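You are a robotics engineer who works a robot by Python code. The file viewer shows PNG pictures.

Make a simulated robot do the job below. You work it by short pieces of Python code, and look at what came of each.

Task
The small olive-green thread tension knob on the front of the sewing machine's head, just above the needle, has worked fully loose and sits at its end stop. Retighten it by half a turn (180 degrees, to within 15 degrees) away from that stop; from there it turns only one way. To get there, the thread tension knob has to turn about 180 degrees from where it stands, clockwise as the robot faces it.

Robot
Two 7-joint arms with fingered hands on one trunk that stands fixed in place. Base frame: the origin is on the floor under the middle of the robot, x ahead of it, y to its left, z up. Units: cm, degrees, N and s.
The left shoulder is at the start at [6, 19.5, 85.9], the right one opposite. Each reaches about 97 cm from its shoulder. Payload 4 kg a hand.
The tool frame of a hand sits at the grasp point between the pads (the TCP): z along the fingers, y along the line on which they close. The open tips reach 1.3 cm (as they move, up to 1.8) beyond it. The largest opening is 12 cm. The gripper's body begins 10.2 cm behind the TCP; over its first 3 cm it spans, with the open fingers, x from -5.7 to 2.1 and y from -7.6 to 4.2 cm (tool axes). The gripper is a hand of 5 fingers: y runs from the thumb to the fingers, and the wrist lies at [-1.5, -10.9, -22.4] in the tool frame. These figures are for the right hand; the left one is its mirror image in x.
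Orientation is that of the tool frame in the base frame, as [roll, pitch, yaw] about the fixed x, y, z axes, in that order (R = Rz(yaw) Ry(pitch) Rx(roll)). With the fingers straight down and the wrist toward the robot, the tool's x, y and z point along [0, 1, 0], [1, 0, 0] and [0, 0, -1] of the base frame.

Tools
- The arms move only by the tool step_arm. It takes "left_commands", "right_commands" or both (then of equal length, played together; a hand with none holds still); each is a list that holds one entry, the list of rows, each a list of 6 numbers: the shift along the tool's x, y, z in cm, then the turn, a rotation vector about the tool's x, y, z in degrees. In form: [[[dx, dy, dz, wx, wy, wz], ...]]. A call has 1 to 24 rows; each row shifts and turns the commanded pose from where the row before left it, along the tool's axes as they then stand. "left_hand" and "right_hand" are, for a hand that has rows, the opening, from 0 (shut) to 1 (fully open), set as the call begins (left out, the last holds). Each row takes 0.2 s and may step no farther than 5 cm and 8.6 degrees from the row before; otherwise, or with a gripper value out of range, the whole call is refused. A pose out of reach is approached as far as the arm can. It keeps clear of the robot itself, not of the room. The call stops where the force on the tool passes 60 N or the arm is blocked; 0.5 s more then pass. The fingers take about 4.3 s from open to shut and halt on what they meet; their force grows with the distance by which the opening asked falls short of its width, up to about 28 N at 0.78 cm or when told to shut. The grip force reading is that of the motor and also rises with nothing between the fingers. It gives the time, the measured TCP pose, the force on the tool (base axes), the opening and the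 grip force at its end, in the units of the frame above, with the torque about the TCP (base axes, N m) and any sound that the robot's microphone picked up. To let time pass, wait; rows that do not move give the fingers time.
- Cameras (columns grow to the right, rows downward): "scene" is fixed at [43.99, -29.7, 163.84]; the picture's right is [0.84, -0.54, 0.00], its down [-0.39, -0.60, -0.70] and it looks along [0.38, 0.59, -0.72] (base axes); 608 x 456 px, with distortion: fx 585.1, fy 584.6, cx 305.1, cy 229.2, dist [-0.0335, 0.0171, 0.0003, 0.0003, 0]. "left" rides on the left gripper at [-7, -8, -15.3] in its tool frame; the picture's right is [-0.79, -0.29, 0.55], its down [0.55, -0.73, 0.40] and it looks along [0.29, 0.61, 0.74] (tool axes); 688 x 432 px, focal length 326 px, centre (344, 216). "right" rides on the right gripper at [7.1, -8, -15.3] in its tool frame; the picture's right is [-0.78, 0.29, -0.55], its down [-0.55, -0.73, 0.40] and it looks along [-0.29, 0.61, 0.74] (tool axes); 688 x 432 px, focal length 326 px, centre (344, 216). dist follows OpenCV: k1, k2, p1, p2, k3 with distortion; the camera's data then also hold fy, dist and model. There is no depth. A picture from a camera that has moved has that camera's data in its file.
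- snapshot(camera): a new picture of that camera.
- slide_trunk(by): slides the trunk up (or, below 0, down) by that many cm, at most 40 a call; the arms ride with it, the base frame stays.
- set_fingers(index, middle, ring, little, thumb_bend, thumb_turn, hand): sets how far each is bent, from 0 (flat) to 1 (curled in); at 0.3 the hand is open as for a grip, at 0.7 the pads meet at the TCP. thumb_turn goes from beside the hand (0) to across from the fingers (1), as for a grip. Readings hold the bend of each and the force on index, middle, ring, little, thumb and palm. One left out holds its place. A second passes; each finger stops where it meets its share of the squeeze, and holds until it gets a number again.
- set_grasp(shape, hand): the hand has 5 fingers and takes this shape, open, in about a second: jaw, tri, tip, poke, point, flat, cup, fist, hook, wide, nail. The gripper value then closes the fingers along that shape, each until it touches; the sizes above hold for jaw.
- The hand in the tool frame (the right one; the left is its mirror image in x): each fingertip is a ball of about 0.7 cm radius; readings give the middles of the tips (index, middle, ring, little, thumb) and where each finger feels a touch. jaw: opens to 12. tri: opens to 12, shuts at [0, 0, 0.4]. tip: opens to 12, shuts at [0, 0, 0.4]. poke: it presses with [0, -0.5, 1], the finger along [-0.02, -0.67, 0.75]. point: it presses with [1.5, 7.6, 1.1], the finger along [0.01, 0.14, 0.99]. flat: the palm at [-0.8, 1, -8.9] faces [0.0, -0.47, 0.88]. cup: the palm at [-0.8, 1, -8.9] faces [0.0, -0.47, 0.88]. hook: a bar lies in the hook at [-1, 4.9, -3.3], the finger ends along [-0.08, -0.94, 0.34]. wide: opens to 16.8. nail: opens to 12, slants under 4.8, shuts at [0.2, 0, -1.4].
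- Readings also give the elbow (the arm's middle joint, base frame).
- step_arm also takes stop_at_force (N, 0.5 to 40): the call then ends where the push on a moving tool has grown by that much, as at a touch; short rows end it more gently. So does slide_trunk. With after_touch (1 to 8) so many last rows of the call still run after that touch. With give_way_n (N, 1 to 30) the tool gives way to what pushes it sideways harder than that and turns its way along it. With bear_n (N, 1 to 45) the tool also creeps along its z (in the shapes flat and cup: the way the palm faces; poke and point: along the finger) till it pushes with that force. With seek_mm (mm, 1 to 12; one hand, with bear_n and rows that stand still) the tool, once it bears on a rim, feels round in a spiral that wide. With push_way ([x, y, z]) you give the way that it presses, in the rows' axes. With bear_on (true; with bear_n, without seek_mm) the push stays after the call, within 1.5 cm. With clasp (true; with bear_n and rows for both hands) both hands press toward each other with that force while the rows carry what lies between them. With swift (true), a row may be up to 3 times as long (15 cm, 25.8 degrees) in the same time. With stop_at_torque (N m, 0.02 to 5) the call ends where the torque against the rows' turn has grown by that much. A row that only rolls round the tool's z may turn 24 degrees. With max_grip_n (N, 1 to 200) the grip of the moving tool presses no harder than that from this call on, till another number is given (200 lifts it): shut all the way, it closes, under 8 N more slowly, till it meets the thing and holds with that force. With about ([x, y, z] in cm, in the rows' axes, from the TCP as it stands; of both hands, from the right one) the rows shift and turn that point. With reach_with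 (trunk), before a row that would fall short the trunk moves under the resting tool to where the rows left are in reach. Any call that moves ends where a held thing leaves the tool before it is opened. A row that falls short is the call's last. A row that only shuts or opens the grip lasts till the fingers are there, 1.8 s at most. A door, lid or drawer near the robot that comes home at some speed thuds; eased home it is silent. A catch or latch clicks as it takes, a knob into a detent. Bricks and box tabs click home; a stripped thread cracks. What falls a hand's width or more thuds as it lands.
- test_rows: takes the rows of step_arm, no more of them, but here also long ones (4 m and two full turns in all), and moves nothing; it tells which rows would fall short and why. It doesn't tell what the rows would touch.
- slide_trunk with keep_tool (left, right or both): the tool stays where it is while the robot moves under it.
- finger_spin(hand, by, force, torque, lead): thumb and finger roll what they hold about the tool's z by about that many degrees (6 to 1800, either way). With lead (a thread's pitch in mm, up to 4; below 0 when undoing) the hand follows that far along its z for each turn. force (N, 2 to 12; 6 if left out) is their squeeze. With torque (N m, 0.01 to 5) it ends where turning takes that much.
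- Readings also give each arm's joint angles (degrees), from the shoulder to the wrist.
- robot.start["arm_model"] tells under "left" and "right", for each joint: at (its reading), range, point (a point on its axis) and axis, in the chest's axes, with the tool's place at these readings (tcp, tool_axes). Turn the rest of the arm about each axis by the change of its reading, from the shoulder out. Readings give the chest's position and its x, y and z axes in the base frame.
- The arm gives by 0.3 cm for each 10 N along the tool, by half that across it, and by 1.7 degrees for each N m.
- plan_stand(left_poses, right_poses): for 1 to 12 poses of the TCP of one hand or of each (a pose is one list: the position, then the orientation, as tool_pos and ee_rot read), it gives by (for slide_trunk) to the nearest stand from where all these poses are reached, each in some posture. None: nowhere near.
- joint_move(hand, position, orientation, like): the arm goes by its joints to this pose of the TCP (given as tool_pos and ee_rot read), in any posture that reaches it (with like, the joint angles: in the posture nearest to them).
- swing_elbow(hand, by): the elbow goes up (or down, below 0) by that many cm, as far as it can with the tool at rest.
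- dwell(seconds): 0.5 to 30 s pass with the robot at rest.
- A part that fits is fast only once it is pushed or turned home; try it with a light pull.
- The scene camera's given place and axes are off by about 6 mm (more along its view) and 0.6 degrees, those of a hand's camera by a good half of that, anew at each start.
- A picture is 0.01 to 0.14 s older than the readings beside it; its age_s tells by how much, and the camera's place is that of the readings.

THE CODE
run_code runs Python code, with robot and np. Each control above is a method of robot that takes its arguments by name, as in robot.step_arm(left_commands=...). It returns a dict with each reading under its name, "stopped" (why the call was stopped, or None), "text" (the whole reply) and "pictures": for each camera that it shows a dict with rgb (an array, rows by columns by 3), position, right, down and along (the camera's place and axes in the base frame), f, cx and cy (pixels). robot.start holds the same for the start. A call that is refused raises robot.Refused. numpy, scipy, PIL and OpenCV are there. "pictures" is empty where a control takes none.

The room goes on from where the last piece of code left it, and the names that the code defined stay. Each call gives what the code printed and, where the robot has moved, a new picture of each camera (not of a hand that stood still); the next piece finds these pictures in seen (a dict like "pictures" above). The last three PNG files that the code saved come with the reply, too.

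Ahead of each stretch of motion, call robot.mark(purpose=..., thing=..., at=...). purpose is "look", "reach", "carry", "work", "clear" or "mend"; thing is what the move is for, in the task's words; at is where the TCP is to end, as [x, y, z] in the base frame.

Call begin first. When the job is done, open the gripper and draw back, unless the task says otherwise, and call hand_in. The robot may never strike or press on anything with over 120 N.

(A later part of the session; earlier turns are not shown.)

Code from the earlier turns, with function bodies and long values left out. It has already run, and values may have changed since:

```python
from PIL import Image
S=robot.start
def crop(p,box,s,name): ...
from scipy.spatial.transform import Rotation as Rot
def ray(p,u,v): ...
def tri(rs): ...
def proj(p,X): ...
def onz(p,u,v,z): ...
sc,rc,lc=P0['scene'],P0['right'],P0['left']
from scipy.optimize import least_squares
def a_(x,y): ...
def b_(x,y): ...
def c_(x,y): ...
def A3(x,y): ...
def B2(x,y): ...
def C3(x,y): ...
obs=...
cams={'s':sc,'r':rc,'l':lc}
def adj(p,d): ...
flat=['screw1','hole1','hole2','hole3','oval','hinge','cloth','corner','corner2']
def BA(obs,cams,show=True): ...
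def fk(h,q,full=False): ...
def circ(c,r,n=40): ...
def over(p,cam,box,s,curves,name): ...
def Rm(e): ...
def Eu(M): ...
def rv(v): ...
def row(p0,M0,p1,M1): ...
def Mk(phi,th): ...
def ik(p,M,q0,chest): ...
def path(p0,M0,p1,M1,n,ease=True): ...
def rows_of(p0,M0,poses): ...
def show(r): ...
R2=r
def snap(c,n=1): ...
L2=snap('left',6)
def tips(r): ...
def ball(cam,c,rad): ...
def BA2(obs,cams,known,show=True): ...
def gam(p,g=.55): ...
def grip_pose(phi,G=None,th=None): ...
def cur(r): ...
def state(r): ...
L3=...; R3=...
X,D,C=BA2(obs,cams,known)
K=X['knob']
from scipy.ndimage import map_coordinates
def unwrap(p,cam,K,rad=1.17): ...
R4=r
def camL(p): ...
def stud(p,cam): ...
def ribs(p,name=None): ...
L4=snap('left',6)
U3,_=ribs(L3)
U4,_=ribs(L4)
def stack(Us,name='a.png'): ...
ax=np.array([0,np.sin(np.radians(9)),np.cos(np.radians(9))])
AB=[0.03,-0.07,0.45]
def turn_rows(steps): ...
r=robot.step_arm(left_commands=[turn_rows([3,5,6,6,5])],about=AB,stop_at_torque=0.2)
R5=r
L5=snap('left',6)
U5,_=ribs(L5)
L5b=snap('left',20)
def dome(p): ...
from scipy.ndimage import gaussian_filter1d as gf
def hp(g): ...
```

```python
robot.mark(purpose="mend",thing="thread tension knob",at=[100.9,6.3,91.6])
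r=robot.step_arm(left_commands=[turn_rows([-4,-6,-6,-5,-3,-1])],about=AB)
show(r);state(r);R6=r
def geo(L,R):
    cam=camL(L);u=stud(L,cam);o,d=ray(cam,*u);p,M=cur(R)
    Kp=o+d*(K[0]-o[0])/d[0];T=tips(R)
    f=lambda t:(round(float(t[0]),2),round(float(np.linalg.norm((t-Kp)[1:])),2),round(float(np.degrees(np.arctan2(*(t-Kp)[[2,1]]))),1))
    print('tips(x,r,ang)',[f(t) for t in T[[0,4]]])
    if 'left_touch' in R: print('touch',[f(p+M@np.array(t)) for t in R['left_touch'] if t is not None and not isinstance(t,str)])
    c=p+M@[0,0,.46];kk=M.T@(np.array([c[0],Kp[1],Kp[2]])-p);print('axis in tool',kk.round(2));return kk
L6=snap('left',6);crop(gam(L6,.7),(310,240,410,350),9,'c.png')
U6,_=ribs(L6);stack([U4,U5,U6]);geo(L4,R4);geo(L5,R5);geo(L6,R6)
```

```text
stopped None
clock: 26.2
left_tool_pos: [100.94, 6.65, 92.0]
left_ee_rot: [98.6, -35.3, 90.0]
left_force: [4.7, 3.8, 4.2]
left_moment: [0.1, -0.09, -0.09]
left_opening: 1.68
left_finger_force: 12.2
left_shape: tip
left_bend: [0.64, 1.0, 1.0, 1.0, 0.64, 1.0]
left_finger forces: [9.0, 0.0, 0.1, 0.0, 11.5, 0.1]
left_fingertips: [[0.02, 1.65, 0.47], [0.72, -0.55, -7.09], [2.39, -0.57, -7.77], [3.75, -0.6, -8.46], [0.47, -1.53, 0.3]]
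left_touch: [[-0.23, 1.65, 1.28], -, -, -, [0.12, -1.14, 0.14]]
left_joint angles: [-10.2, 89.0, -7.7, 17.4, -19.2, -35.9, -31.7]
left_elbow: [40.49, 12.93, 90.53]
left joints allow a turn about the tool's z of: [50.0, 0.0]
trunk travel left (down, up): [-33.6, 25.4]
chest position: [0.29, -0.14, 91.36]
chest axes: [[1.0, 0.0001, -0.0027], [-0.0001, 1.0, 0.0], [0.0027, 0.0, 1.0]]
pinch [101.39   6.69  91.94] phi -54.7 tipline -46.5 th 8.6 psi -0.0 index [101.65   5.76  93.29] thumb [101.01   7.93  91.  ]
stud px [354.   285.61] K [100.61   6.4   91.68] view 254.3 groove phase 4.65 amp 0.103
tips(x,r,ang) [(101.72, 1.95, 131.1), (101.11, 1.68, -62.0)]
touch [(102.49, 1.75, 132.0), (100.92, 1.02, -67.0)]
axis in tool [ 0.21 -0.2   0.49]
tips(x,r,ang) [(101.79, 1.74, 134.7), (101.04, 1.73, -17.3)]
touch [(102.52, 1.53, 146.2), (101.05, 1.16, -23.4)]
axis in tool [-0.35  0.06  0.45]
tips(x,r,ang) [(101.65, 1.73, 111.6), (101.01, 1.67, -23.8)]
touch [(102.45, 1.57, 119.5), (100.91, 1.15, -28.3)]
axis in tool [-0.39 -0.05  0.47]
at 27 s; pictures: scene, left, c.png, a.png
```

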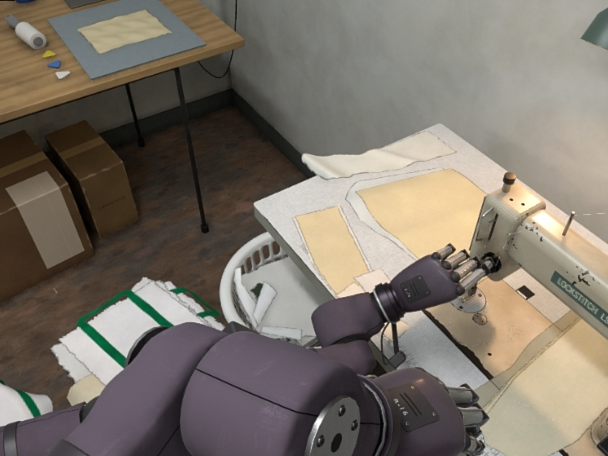

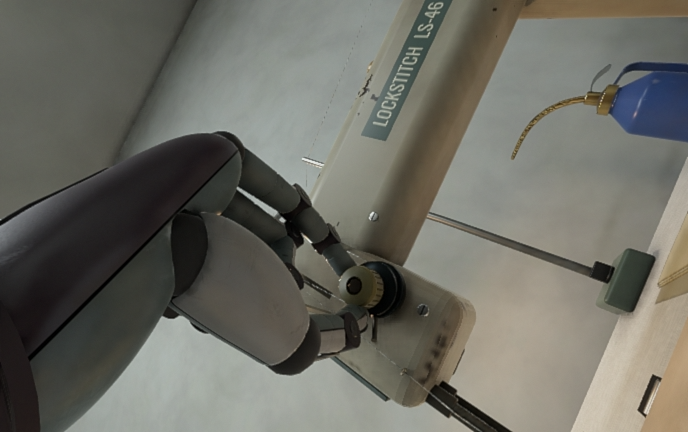

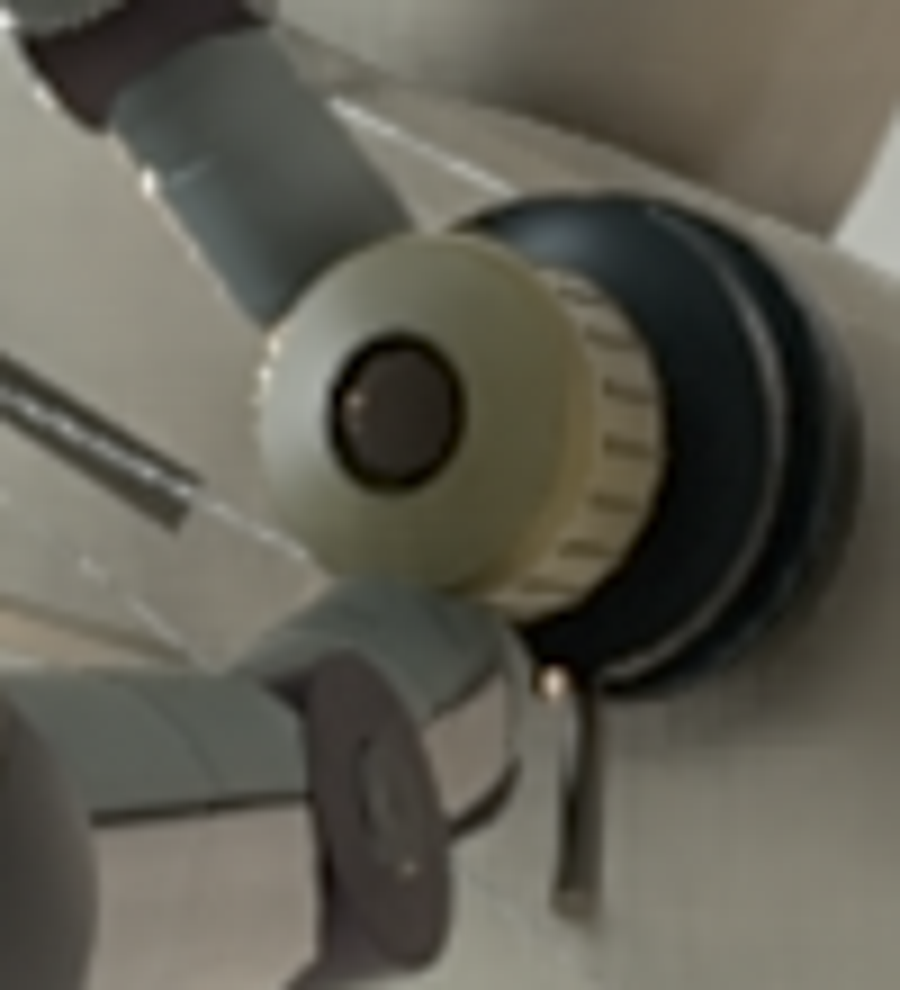

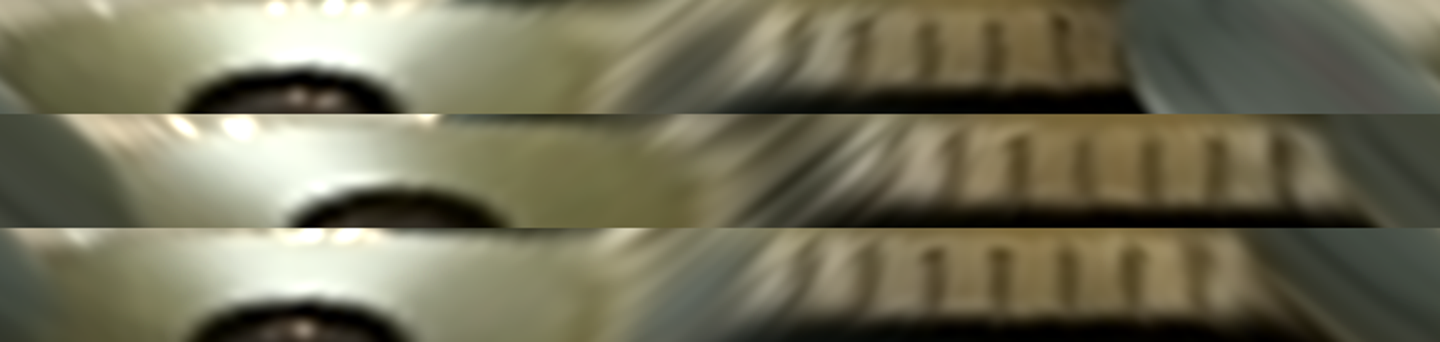

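```python
robot.mark(purpose="mend",thing="thread tension knob",at=[100.5,6.4,91.6])
r=robot.step_arm(left_commands=[[[0]*6]],left_hand=0.31)
show(r);state(r);R7=r
L7=snap('left',6);crop(gam(L7,.7),(310,240,410,350),9,'c.png')
U7,_=ribs(L7);geo(L7,R7);geo(L3,R3)
pc,Mc=cur(r)
for th,gx in [(3,100.95),(4,100.95),(5,100.95)]:
    Gx=np.array([gx,6.41,91.56])
    t=robot.test_rows(left_commands=[rows_of(pc,Mc,[grip_pose(f,Gx,th) for f in range(-60,45,5)])]);print(th,gx,t['text'].split('\n')[0][:400])
```

```text
stopped None
clock: 28.4
left_tool_pos: [101.04, 6.41, 92.12]
left_ee_rot: [98.8, -35.4, 89.9]
left_force: [-5.9, -1.1, 0.9]
left_mean force: [-0.78, 1.91, 1.06]
left_moment: [-0.03, 0.13, 0.1]
left_opening: 3.74
left_finger_force: 0.1
left_shape: tip
left_bend: [0.57, 0.93, 0.95, 0.96, 0.57, 1.0]
left_finger forces: [0.1, 0.1, 0.0, 0.0, 5.8, 0.1]
left_fingertips: [[-0.06, 2.59, 0.49], [0.93, -0.61, -5.7], [2.4, -0.93, -6.61], [3.65, -1.02, -7.41], [-0.04, -2.7, 0.48]]
left_touch: [-, -, -, -, [0.29, -2.8, 1.19]]
left_joint angles: [-10.3, 89.2, -7.1, 16.9, -19.4, -35.2, -32.0]
left_elbow: [40.78, 12.94, 90.24]
left joints allow a turn about the tool's z of: [50.0, 0.0]
trunk travel left (down, up): [-33.6, 25.4]
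chest position: [0.23, -0.19, 91.36]
chest axes: [[1.0, -0.0001, -0.0021], [0.0001, 1.0, 0.0005], [0.0021, -0.0005, 1.0]]
pinch [101.49   6.45  92.06] phi -54.6 tipline -54.4 th 8.7 psi 0.1 index [101.92   4.92  94.11] thumb [101.1    7.97  89.86]
stud px [353.99 289.68] K [100.61   6.49  91.72] view 252.8 groove phase 4.02 amp 0.106
tips(x,r,ang) [(101.92, 2.86, 123.3), (101.1, 2.37, -51.5)]
touch [(101.79, 2.62, -44.5)]
axis in tool [-0.17 -0.3   0.51]
tips(x,r,ang) [(101.84, 2.7, 125.7), (100.8, 2.67, -56.2)]
axis in tool [ 0.05 -0.09  0.47]
3 100.95 every row is in reach
4 100.95 every row is in reach
5 100.95 every row is in reach
at 28 s; pictures: scene, left, c.png
```

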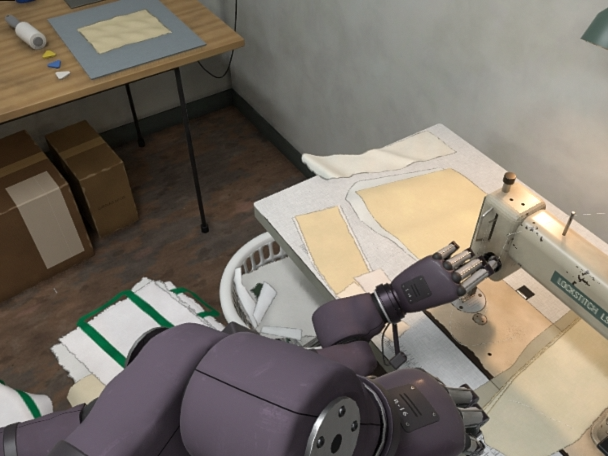

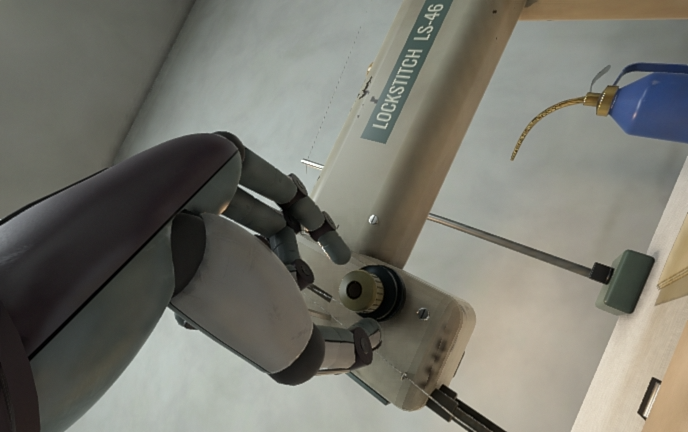

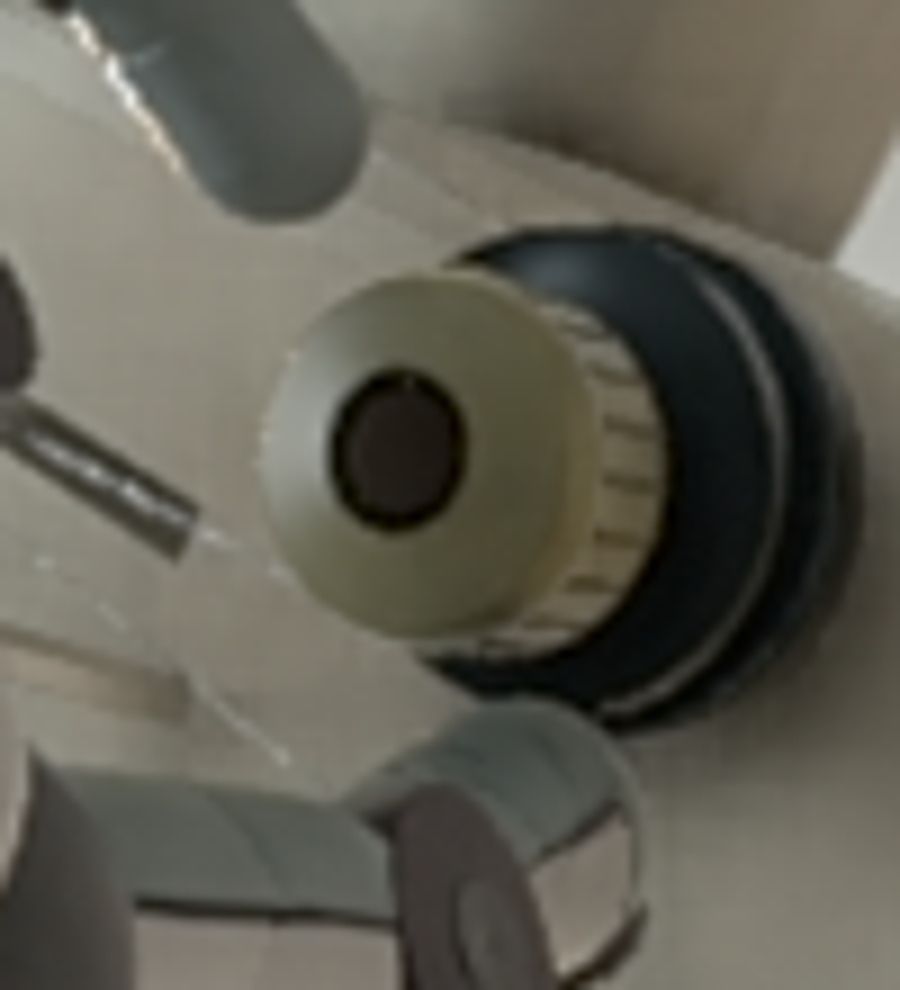

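```python
print('hook tip',tri([ray(camL(L2),414.3,315.9),ray(camL(L3),362.1,318.9),ray(camL(L5),380.4,310.6),ray(camL(L6),370.9,315.4)]))
print('far end',tri([ray(camL(L2),416.9,332.5),ray(camL(L5),391.5,329.3),ray(camL(L6),373.4,340),ray(C['r1'],222+35/22-.5,14+455/22-.5),ray(C['l1'],410+422/8-.5,143/8-.5)]))
print('touch',np.array(R7['left_tool_pos'])+Rm(R7['left_ee_rot'])@R7['left_touch'][4])
crop(gam(L5b,.6),(355,290,415,345),16,'a.png');crop(gam(L6,.6),(345,295,405,350),16,'b.png')
S7=snap('scene',4);crop(gam(S7,.7),(300,230,540,390),4,'c.png')
```

```text
hook tip (array([102.50774649,   7.69883857,  90.77155256]), [0.07, 0.13, 0.12, 0.08])
far end (array([101.81092247,   8.62515576,  89.82497432]), [0.07, 0.08, 0.02, 0.05, 0.01])
touch [101.79102451   8.35343306  89.88410418]
at 28 s; pictures: a.png, b.png, c.png
```

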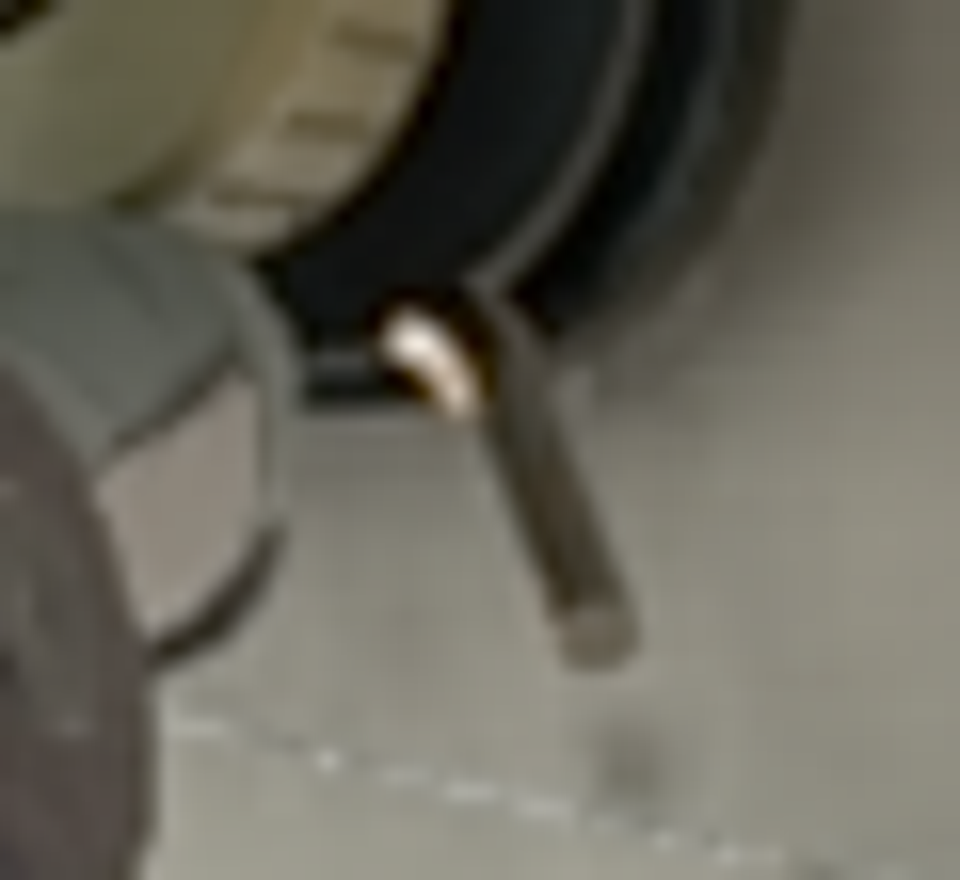

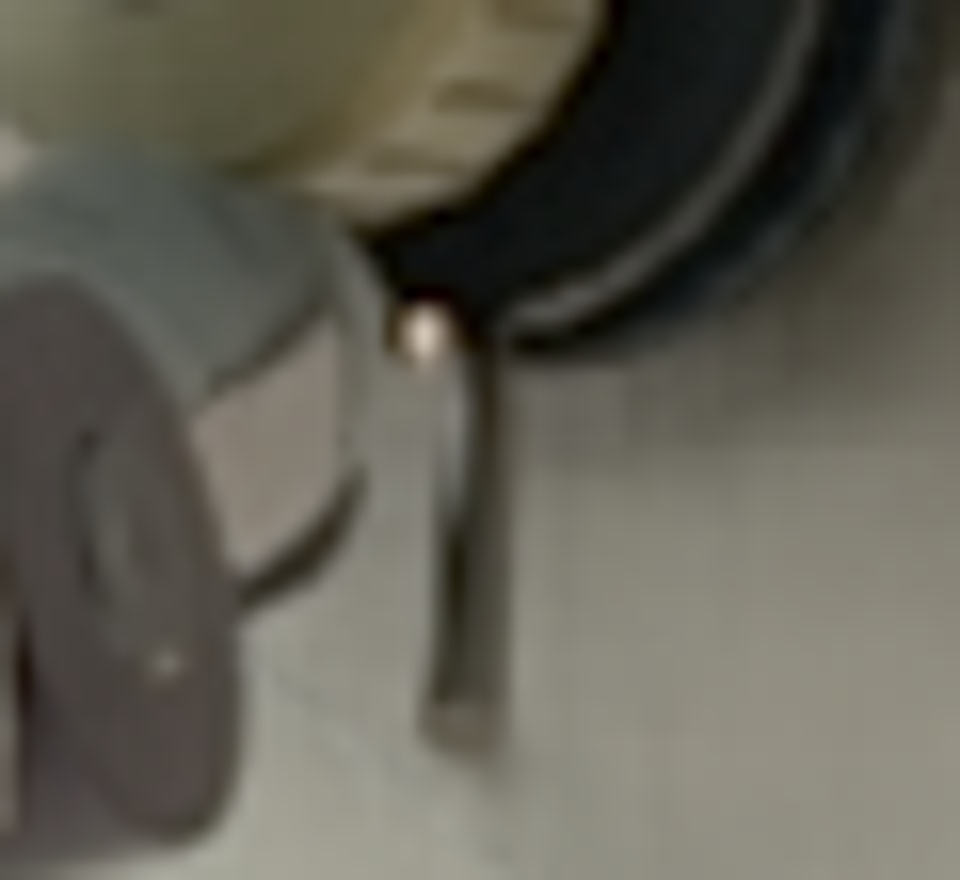

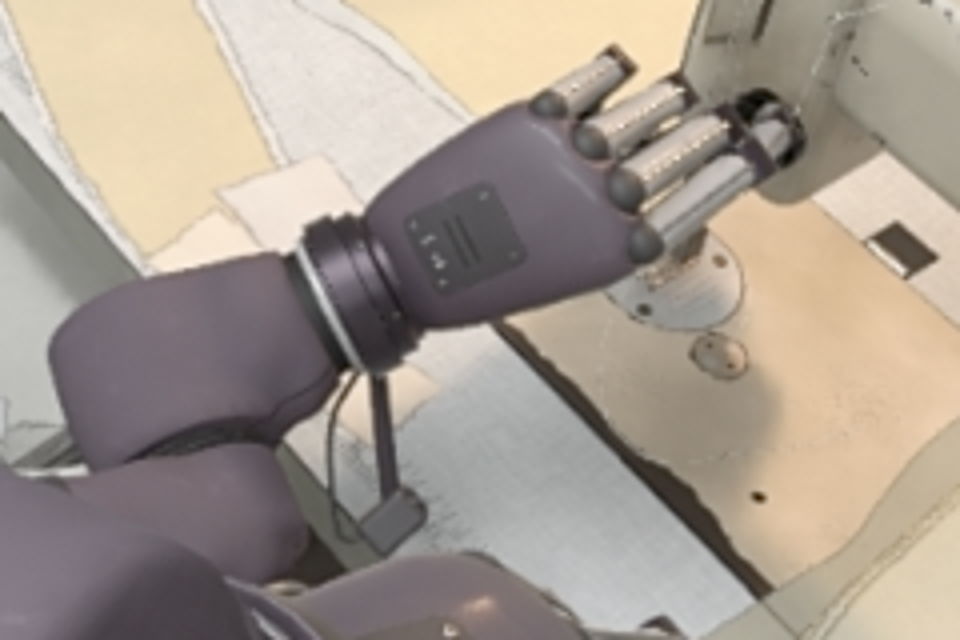

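```python
G=np.array([100.92,6.41,91.58]);TH=4
pc,Mc=cur(r);g0=pc+Mc@[0,0,.46]
ps=[]
for f,s,th in zip([-54.6,-53,-48,-41,-33,-25,-17,-9,-2,3,5],[.4,.8,1,1,1,1,1,1,1,1,1],[8.7,8.7,8.5,8,7,6,5,4.5,4,4,4]):
    ps.append(grip_pose(f,g0+(G-[.1,0,0]-g0)*s,th))
robot.mark(purpose="mend",thing="thread tension knob",at=[float(a) for a in ps[-1][0]])
r=robot.step_arm(left_commands=[rows_of(pc,Mc,ps)])
show(r);state(r);R8=r
L8=snap('left',6);crop(gam(L8,.7),(310,240,410,350),9,'c.png')
U8,_=ribs(L8);geo(L8,R8)
```

```text
stopped None
clock: 31.9
left_tool_pos: [100.24, 6.24, 91.29]
left_ee_rot: [-89.2, -85.4, -86.7]
left_force: [0.0, 0.6, -0.3]
left_moment: [-0.02, 0.02, 0.02]
left_opening: 3.76
left_finger_force: 0.0
left_shape: tip
left_bend: [0.57, 0.93, 0.95, 0.96, 0.58, 1.0]
left_finger forces: [0.0, 0.1, 0.0, 0.1, 0.0, 0.0]
left_fingertips: [[-0.06, 2.59, 0.49], [0.75, -0.69, -5.64], [2.4, -0.93, -6.61], [3.62, -0.97, -7.34], [0.01, -2.74, 0.42]]
left_joint angles: [-15.6, 78.9, -36.0, 37.9, -47.7, -36.4, -36.4]
left_elbow: [40.48, 13.94, 97.55]
left joints allow a turn about the tool's z of: [40.0, -50.0]
trunk travel left (down, up): [-33.6, 25.4]
chest position: [0.29, -0.17, 91.36]
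chest axes: [[1.0, 0.0, -0.0026], [0.0, 1.0, 0.0003], [0.0026, -0.0003, 1.0]]
pinch [100.7    6.27  91.29] phi 4.6 tipline 5.4 th 4.1 psi 0.3 index [100.91   3.7   91.02] thumb [100.46   8.99  91.52]
stud px [346.82 291.42] K [100.61   6.18  91.9 ] view 317.2 groove phase 7.47 amp 0.093
tips(x,r,ang) [(100.91, 2.63, -160.4), (100.46, 2.84, -7.8)]
axis in tool [0.62 0.04 0.45]
at 32 s; pictures: scene, left, c.png
```

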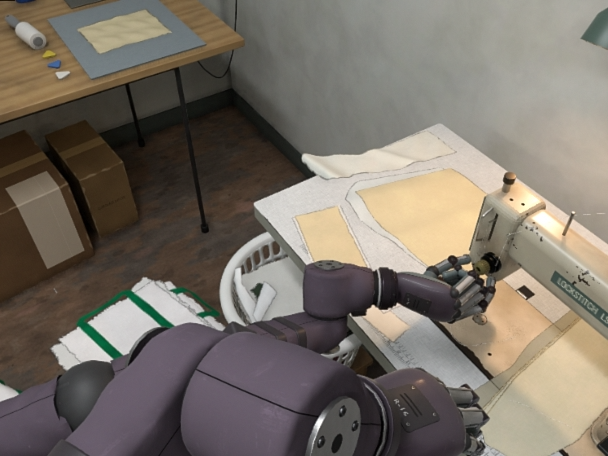

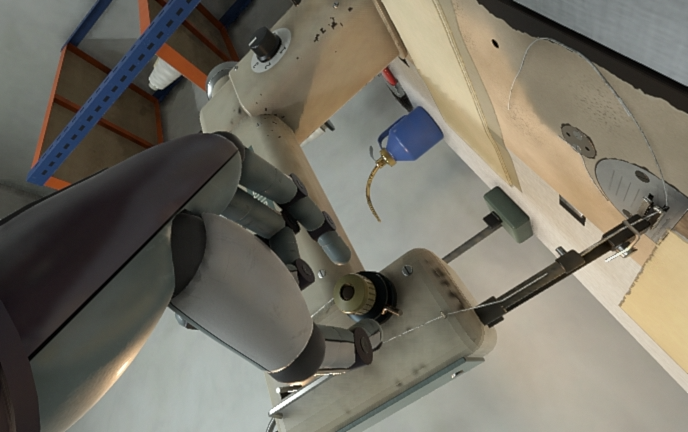

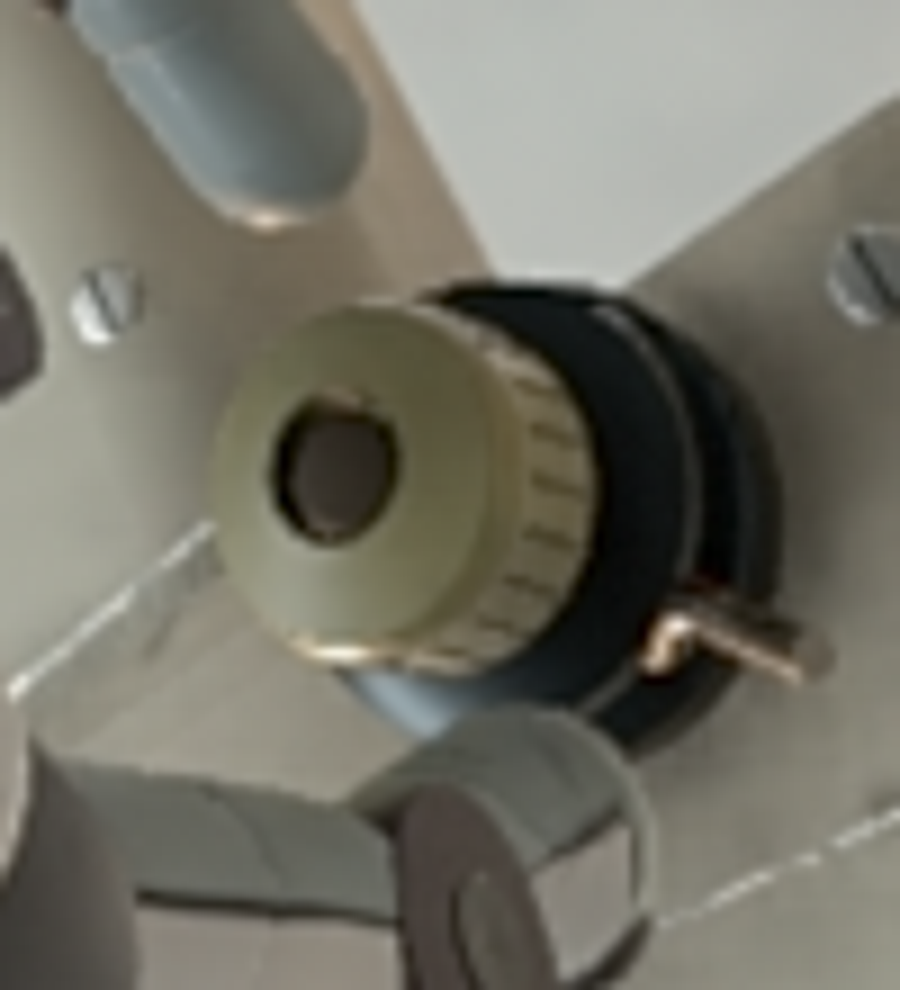

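```python
crop(gam(L8,.8),(540,110,688,240),7,'a.png')
S8=snap('scene',6);crop(gam(S8,.7),(450,240,520,310),13,'b.png')
RC8=snap('right',6);crop(gam(RC8,.9),(200,10,280,90),11,'c.png')
for nm,L in [('2',L2),('3',L3),('4',L4),('5',L5),('6',L6),('7',L7),('8',L8)]:
    cam=camL(L);print(nm,stud(L,cam).round(2),proj(cam,K).round(2),proj(cam,X['hscrew']).round(1),proj(cam,X['ascrew']).round(1))
print(tri([ray(camL(L),*stud(L,camL(L))) for L in (L3,L4,L5,L6,L7,L8)]))
```

```text
2 [405.02 296.57] [404.91 296.21] [450.3 311.8] [410.1 242.5]
3 [345.21 289.69] [344.14 289.78] [413.2 313.6] [365.  218.8]
4 [346.   289.74] [348.35 289.42] [417.2 313.5] [368.5 218.9]
5 [353.11 283.05] [357.14 283.25] [429.1 285.3] [348.6 226.9]
6 [354.   285.61] [356.22 286.97] [425.8 311.1] [374.8 216.6]
7 [353.99 289.68] [357.52 290.02] [427.  314.1] [375.8 218.8]
8 [346.82 291.42] [353.52 291.  ] [414.2 269.7] [325.1 272.2]
(array([100.35342757,   6.39688322,  91.55855324]), [0.22, 0.08, 0.06, 0.04, 0.05, 0.22])
at 32 s; pictures: a.png, b.png, c.png
```

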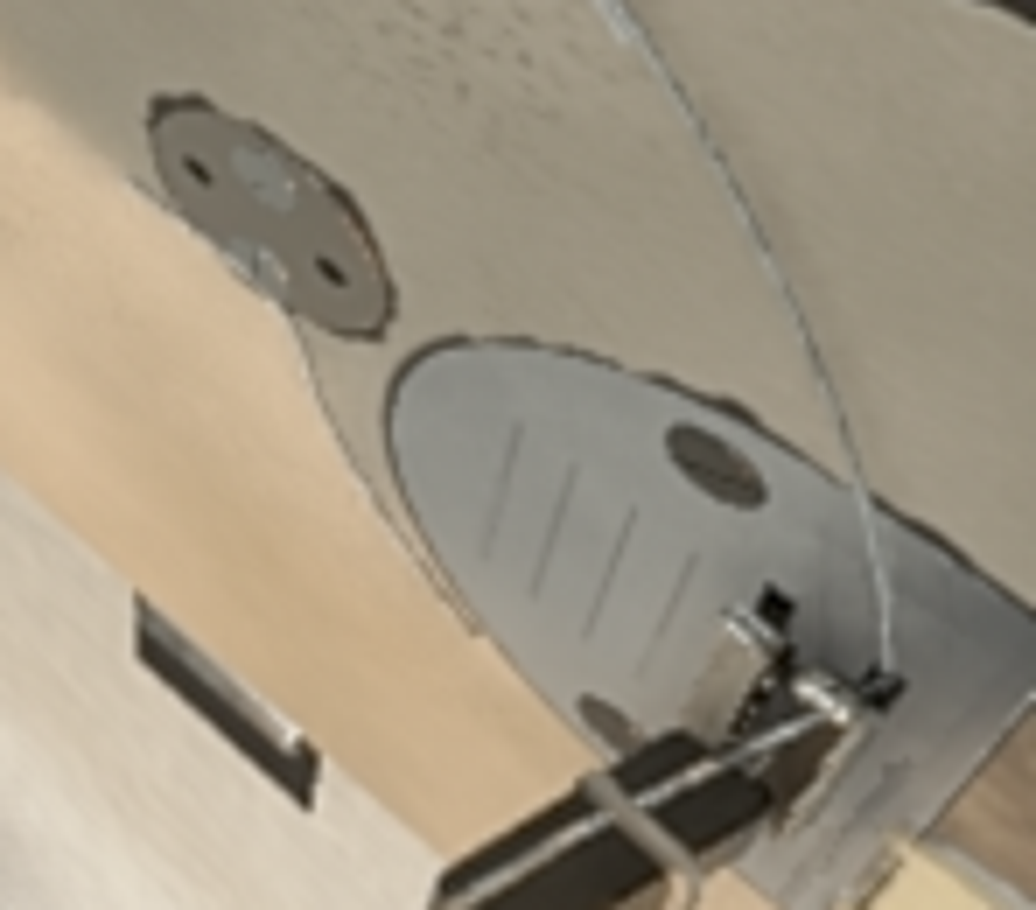

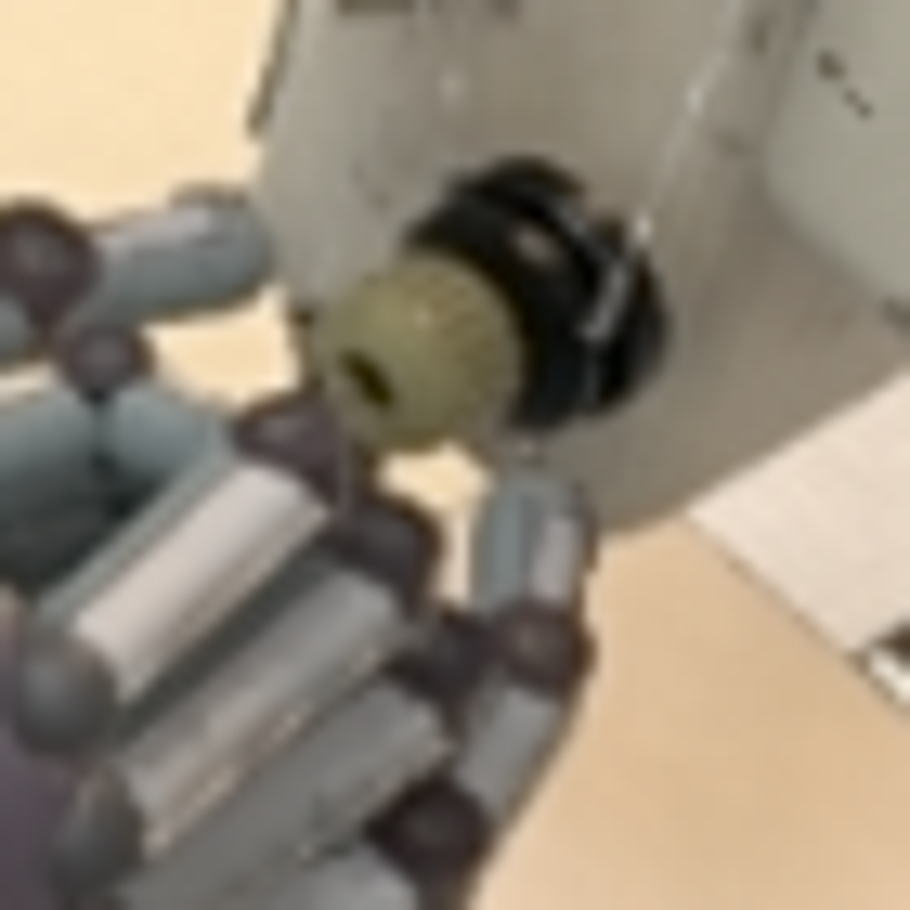

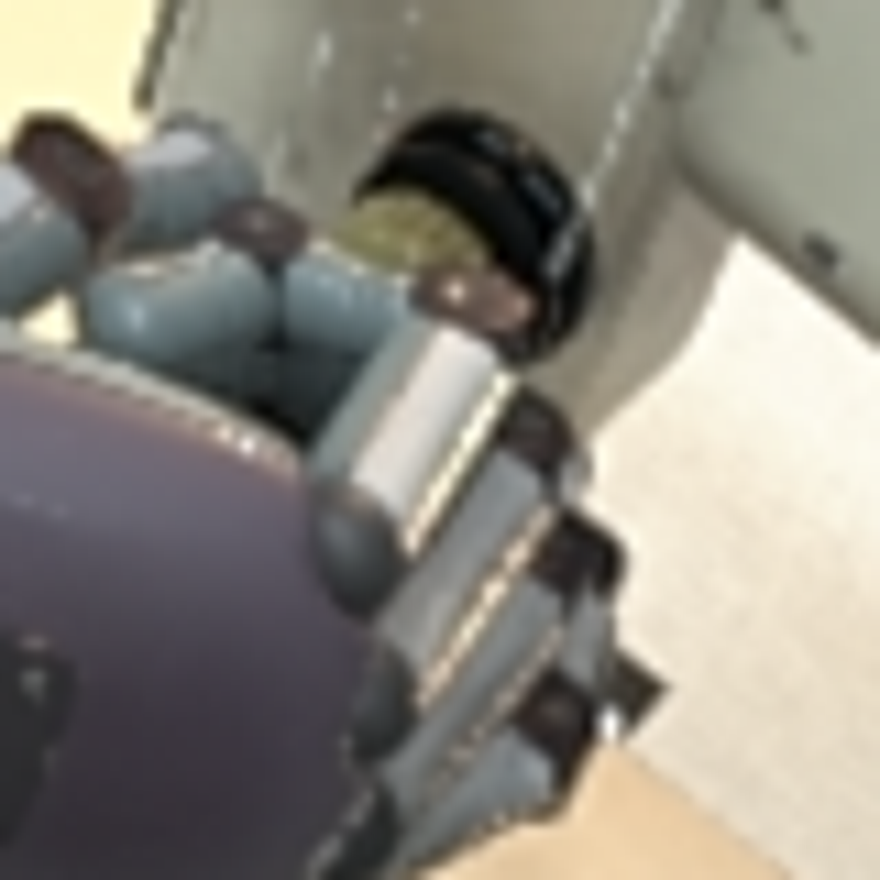

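```python
cams['l8']=L8
def e_(x,y):return (540+x/7-.5,110+y/7-.5)
def f_(x,y):return (310+x/9-.5,240+y/9-.5)
obs['knob']['l8']=f_(335,468)
obs['hscrew']['l8']=f_(876,275);obs['ascrew']['l8']=f_(107,302)
obs['oval']['l8']=e_(265,220);obs['screw1']['l8']=e_(716,466);obs['hinge']['l8']=e_(311,811)
obs['wire']={'l2':(416.9,332.5),'l8':f_(818,660),'r1':(222+35/22-.5,14+455/22-.5),'l1':(410+422/8-.5,143/8-.5)}
# (camera, hand pose key, reading, tip index, uv, sigma)
kn=[('l2','l2',R2,0,(290+240/5-.5,210+177/5-.5),1.2),('l2','l2',R2,4,(290+415/5-.5,210+670/5-.5),1.5),
    ('l3','l3',R3,0,f_(270,112),1.2),('l3','l3',R3,4,f_(540,842),1.5),
    ('l8','l8',R8,0,f_(275,132),1.2),('l8','l8',R8,4,f_(530,825),1.5),
    ('s','l8',R8,0,(450+533/13-.5,240+522/13-.5),.6),('s','l8',R8,4,(450+218/13-.5,240+248/13-.5),.6),
    ('r1','l8',R8,4,(200+195/11-.5,10+180/11-.5),.7)]
def BA3():
    names=list(obs); X0=[tri([ray(cams[c],*uv) for c,uv in obs[k].items()])[0] for k in names]
    hc=[c for c in cams if c!='s'];nh=len(hc)
    def mv(c,E,x):
        piv=cams[c]['position']+18*cams[c]['along'];return piv+rv(E[c][3:])@(x-piv)+E[c][:3]
    def unpack(v):
        D={'s':v[0:6],'r':v[6:12],'l':v[12:18]}; zt=v[18]; off=v[19]
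        E=dict(zip(hc,v[20:20+6*nh].reshape(-1,6)));E['s']=np.zeros(6)
        X=v[20+6*nh:].reshape(-1,3);C={}
        for c in cams:
            q=adj(cams[c],D[c[0]]);q['position']=mv(c,E,q['position']);Rr=rv(E[c][3:])
            for a in('right','down','along'):q[a]=Rr@q[a]
            q['cx']=q['cx']+off;q['cy']=q['cy']+off;C[c]=q
        return D,zt,off,E,X,C
    TT=[tips(k[2])[k[3]] for k in kn]
    def res(v):
        D,zt,off,E,X,C=unpack(v)
        r=list(D['s']/[.4,.4,.7,.4,.4,.4])+list(D['r']/[.22,.22,.35,.22,.22,.22])+list(D['l']/[.22,.22,.35,.22,.22,.22])+[(off+.25)/.3]
        for c in hc:r+=list(E[c]/[.1,.1,.1,.15,.15,.15])
        for k,x in zip(names,X):
            for c,uv in obs[k].items(): r+=list((proj(C[c],x)-uv)/(0.7 if k[0] in 'caw' or k=='hscrew' else .35))
            if k in flat: r.append((x[2]-zt)/.1)
        for (c,h,R,i,uv,s),t in zip(kn,TT):r+=list((proj(C[c],mv(h,E,t))-uv)/s)
        return np.array(r)
    s=least_squares(res,np.r_[np.zeros(18),76,0,np.zeros(6*nh),np.ravel(X0)])
    D,zt,off,E,X,C=unpack(s.x);X=dict(zip(names,X))
    print('cost',s.cost,{k:v.round(2).tolist() for k,v in D.items()},zt,off);print({k:v.round(2).tolist() for k,v in E.items()})
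    print({k:X[k].round(2).tolist() for k in('knob','hscrew','wire')},s.fun[-18:].round(1))
    for h,R in(('l3',R3),('l8',R8)):
        p,M=cur(R);print(h,'true pinch - stud',(mv(h,E,p+M@[0,0,.46])-X['knob']).round(2))
    return X,D,C,off
Xn,Dn,Cn,off=BA3()
```

```text
cost 42.09214803977401 {'s': [-0.05, 0.39, -0.27, 0.04, 0.02, 0.07], 'r': [0.12, -0.11, 0.11, 0.37, -0.11, 0.09], 'l': [0.29, -0.04, -0.55, -0.31, -0.19, -0.11]} 76.08092134368991 -0.20471587055782745
{'r': [0.0, -0.01, 0.03, 0.05, -0.05, 0.0], 'l': [-0.01, 0.06, -0.06, 0.13, 0.06, 0.1], 'r1': [0.02, -0.0, -0.01, 0.07, -0.05, 0.07], 'l1': [-0.03, -0.02, -0.04, 0.05, 0.08, -0.06], 'l2': [0.08, -0.03, 0.14, -0.06, 0.02, 0.0], 'l3': [-0.07, 0.0, 0.13, 0.02, -0.0, 0.01], 'l8': [0.02, 0.02, -0.17, -0.12, 0.06, -0.17], 's': [0.0, 0.0, 0.0, 0.0, 0.0, 0.0]}
{'knob': [100.48, 6.26, 91.55], 'hscrew': [103.79, 5.94, 88.54], 'wire': [101.91, 8.53, 89.76]} [ 0.1  0.   0.3 -0.3 -1.1  1.6 -2.8  2.4  2.7 -1.5  1.3  1.5 -0.6  1.4
 -1.   0.4  1.5  1.4]
l3 true pinch - stud [0.82 0.02 0.08]
l8 true pinch - stud [ 0.25  0.02 -0.44]
at 32 s; pictures: none, as the robot has not moved
```

```python
def camM(p):return Rot.from_matrix(np.c_[p['right'],p['down'],p['along']]).as_matrix()
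p_,M_=cur(S);Rtc=M_.T@camM(lc);ttc=M_.T@(lc['position']-p_);print(ttc)
def fromcam(L,R):
    M=camM(L)@Rtc.T;p=L['position']-M@ttc
    q=dict(R);q['left_tool_pos']=p;q['left_ee_rot']=Eu(M);return q
for nm,L,R in [('2',L2,R2),('3',L3,R3),('4',L4,R4),('5',L5,R5),('5b',L5b,R5),('6',L6,R6),('7',L7,R7),('8',L8,R8)]:
    print(nm);state(R);state(fromcam(L,R))
L8b=snap('left',1);state(fromcam(L8b,R8))
kn=[(c,h,fromcam(cams[h],R),i,uv,s) for c,h,R,i,uv,s in kn]
R3,R8=fromcam(L3,R3),fromcam(L8,R8)
Xn,Dn,Cn,off=BA3()
```

```text
[ -7.21298874  -7.92       -15.48261262]
2
pinch [91.39  6.3  91.37] phi -55.0 tipline -55.8 th 10.0 psi -0.2 index [91.97  4.49 93.99] thumb [90.78  8.1  88.67]
pinch [91.49  6.47 91.48] phi -55.2 tipline -56.0 th 9.9 psi -0.4 index [92.06  4.66 94.11] thumb [90.89  8.26 88.78]
3
pinch [101.37   6.28  91.5 ] phi -55.0 tipline -55.3 th 9.1 psi 0.2 index [101.84   4.8   93.65] thumb [100.8    7.85  89.24]
pinch [101.64   6.31  91.6 ] phi -55.1 tipline -55.4 th 9.0 psi -0.0 index [102.1    4.83  93.75] thumb [101.07   7.88  89.33]
4
pinch [101.39   6.2   91.68] phi -54.9 tipline -54.9 th 8.9 psi 0.3 index [101.72   5.21  93.1 ] thumb [101.11   7.28  90.16]
pinch [101.5    6.43  91.76] phi -55.1 tipline -55.1 th 8.8 psi 0.0 index [101.82   5.44  93.18] thumb [101.22   7.5   90.23]
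5
pinch [101.48   6.63  92.04] phi -30.3 tipline -31.4 th 8.9 psi -0.2 index [101.79   5.18  93.  ] thumb [101.04   8.05  91.25]
pinch [101.57   6.67  92.31] phi -30.2 tipline -31.2 th 8.7 psi -0.3 index [101.87   5.21  93.27] thumb [101.13   8.09  91.53]
5b
pinch [101.48   6.63  92.04] phi -30.3 tipline -31.4 th 8.9 psi -0.2 index [101.79   5.18  93.  ] thumb [101.04   8.05  91.25]
pinch [101.57   6.66  92.31] phi -30.1 tipline -31.2 th 8.7 psi -0.3 index [101.87   5.2   93.28] thumb [101.13   8.09  91.53]
6
pinch [101.39   6.69  91.94] phi -54.7 tipline -46.5 th 8.6 psi -0.0 index [101.65   5.76  93.29] thumb [101.01   7.93  91.  ]
pinch [101.51   6.76  92.15] phi -54.7 tipline -46.5 th 8.4 psi -0.4 index [101.76   5.84  93.49] thumb [101.12   8.01  91.2 ]
7
pinch [101.49   6.45  92.06] phi -54.6 tipline -54.4 th 8.7 psi 0.1 index [101.92   4.92  94.11] thumb [101.1    7.97  89.86]
pinch [101.45   6.65  92.27] phi -54.8 tipline -54.6 th 8.5 psi -0.3 index [101.87   5.12  94.32] thumb [101.07   8.16  90.06]
8
pinch [100.7    6.27  91.29] phi 4.6 tipline 5.4 th 4.1 psi 0.3 index [100.91   3.7   91.02] thumb [100.46   8.99  91.52]
pinch [100.8    6.19  91.6 ] phi 4.5 tipline 5.3 th 3.9 psi -0.0 index [101.01   3.62  91.34] thumb [100.57   8.91  91.83]
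pinch [100.8    6.19  91.6 ] phi 4.5 tipline 5.3 th 3.9 psi -0.0 index [101.01   3.62  91.34] thumb [100.57   8.91  91.83]
cost 29.9589681094129 {'s': [-0.07, 0.23, -0.32, 0.04, 0.06, 0.07], 'r': [0.13, -0.19, 0.03, 0.38, -0.08, 0.13], 'l': [0.21, 0.1, -0.42, -0.21, -0.22, -0.13]} 76.16392965790871 -0.17212174647683678
{'r': [0.01, -0.0, 0.03, 0.04, -0.05, -0.0], 'l': [0.01, 0.05, -0.03, 0.09, 0.01, 0.09], 'r1': [0.03, 0.0, 0.0, 0.08, -0.05, 0.06], 'l1': [-0.02, -0.04, -0.01, 0.02, 0.03, -0.08], 'l2': [0.05, -0.08, 0.12, -0.08, 0.05, -0.0], 'l3': [-0.06, -0.05, 0.13, 0.02, -0.0, 0.01], 'l8': [0.0, 0.13, -0.24, -0.13, -0.0, -0.13], 's': [0.0, 0.0, 0.0, 0.0, 0.0, 0.0]}
{'knob': [100.58, 6.34, 91.65], 'hscrew': [103.89, 6.01, 88.64], 'wire': [102.01, 8.6, 89.86]} [-0.3  0.5  0.1  0.   0.5  0.9 -1.2  1.2  0.9 -0.9 -0.4  1.9 -0.3  0.9
 -0.6 -0.1  2.   0.8]
l3 true pinch - stud [ 0.99 -0.08  0.08]
l8 true pinch - stud [ 0.23 -0.02 -0.29]
at 32 s; pictures: none, as the robot has not moved
```

```python
prs=[(lc,S),(L2,R2),(L4,R4),(L5,R5),(L6,R6),(L7,R7),(L8,r)]
ttc=np.mean([cur(R)[1].T@(L['position']-cur(R)[0]) for L,R in prs],0)
Rtc=Rot.from_matrix([cur(R)[1].T@camM(L) for L,R in prs]).mean().as_matrix();print(ttc)
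kn=[(c,h,fromcam(cams[h],R),i,uv,s) for c,h,R,i,uv,s in kn]
R3,R8=fromcam(L3,R3),fromcam(L8,R8)
Xn,Dn,Cn,off=BA3();D=Dn;K=Xn['knob']
pc,Mc=cur(r);d=Mc.T@np.array([.14,.01,.36])
robot.mark(purpose="mend",thing="thread tension knob",at=[100.45,6.3,91.6])
r=robot.step_arm(left_commands=[[[float(a) for a in d]+[0,0,0]]+[[0]*6]*2],left_hand=0,max_grip_n=10)
show(r);state(r);R9=r
L9=snap('left',6);crop(gam(L9,.7),(310,240,410,350),9,'c.png')
U9,_=ribs(L9);geo(L9,fromcam(L9,R9))
S9=snap('scene',6);crop(gam(S9,.7),(450,240,520,310),13,'b.png')
```

```text
[ -7.07838053  -7.90038477 -15.37379591]
cost 29.860558305838385 {'s': [-0.05, 0.33, -0.31, 0.02, 0.05, 0.05], 'r': [0.13, -0.13, 0.12, 0.36, -0.09, 0.1], 'l': [0.34, -0.01, -0.48, -0.28, -0.21, -0.14]} 76.06068086337282 -0.18830141067616554
{'r': [0.01, -0.01, 0.02, 0.04, -0.05, 0.0], 'l': [0.0, 0.06, -0.04, 0.12, 0.03, 0.1], 'r1': [0.03, -0.0, -0.01, 0.08, -0.05, 0.07], 'l1': [-0.02, -0.02, -0.03, 0.03, 0.05, -0.05], 'l2': [0.06, -0.03, 0.13, -0.06, 0.03, 0.01], 'l3': [-0.07, 0.0, 0.13, 0.02, -0.0, 0.01], 'l8': [0.01, 0.02, -0.18, -0.12, 0.04, -0.15], 's': [0.0, 0.0, 0.0, 0.0, 0.0, 0.0]}
{'knob': [100.56, 6.26, 91.54], 'hscrew': [103.87, 5.94, 88.52], 'wire': [101.99, 8.52, 89.74]} [-0.1  0.3  0.2  0.1  0.7  0.7 -1.1  1.2  1.1 -1.1 -0.3  1.9 -0.6  1.1
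 -1.   0.2  1.6  1. ]
l3 true pinch - stud [ 0.94 -0.1   0.04]
l8 true pinch - stud [ 0.19  0.   -0.33]
stopped None
clock: 33.2
left_tool_pos: [100.35, 6.21, 91.59]
left_ee_rot: [-89.2, -85.4, -86.7]
left_force: [0.7, 0.1, -0.9]
left_mean force: [-0.26, -0.15, 0.32]
left_moment: [-0.02, 0.0, -0.03]
left_opening: 2.11
left_finger_force: 9.7
left_shape: tip
left_bend: [0.64, 0.94, 0.97, 0.97, 0.63, 1.0]
left_finger forces: [6.4, 0.0, 0.1, 0.1, 5.6, 0.0]
left_fingertips: [[-0.08, 1.58, 0.4], [0.82, -0.73, -5.93], [2.46, -1.05, -6.86], [3.72, -1.03, -7.61], [-0.01, -1.69, 0.25]]
left_touch: [[0.0, 1.15, 0.33], -, -, -, [-0.1, -1.1, 0.53]]
left_joint angles: [-15.2, 79.2, -35.9, 36.5, -48.9, -35.9, -35.1]
left_elbow: [40.5, 13.93, 97.04]
left joints allow a turn about the tool's z of: [30.0, -50.0]
trunk travel left (down, up): [-33.6, 25.4]
chest position: [0.3, -0.17, 91.36]
chest axes: [[1.0, 0.0, -0.0028], [0.0, 1.0, 0.0004], [0.0028, -0.0004, 1.0]]
pinch [100.81   6.24  91.59] phi 4.6 tipline 5.9 th 4.1 psi 0.3 index [100.86   4.67  91.38] thumb [100.48   7.91  91.72]
stud px [350.67 288.33] K [100.56   6.25  91.67] view 318.4 groove phase 7.43 amp 0.106
tips(x,r,ang) [(100.99, 1.63, -174.5), (100.6, 1.62, 6.1)]
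touch [(100.89, 1.21, -177.9), (100.92, 1.05, 2.0)]
axis in tool [-0.05 -0.05  0.46]
at 33 s; pictures: scene, left, c.png, b.png
```

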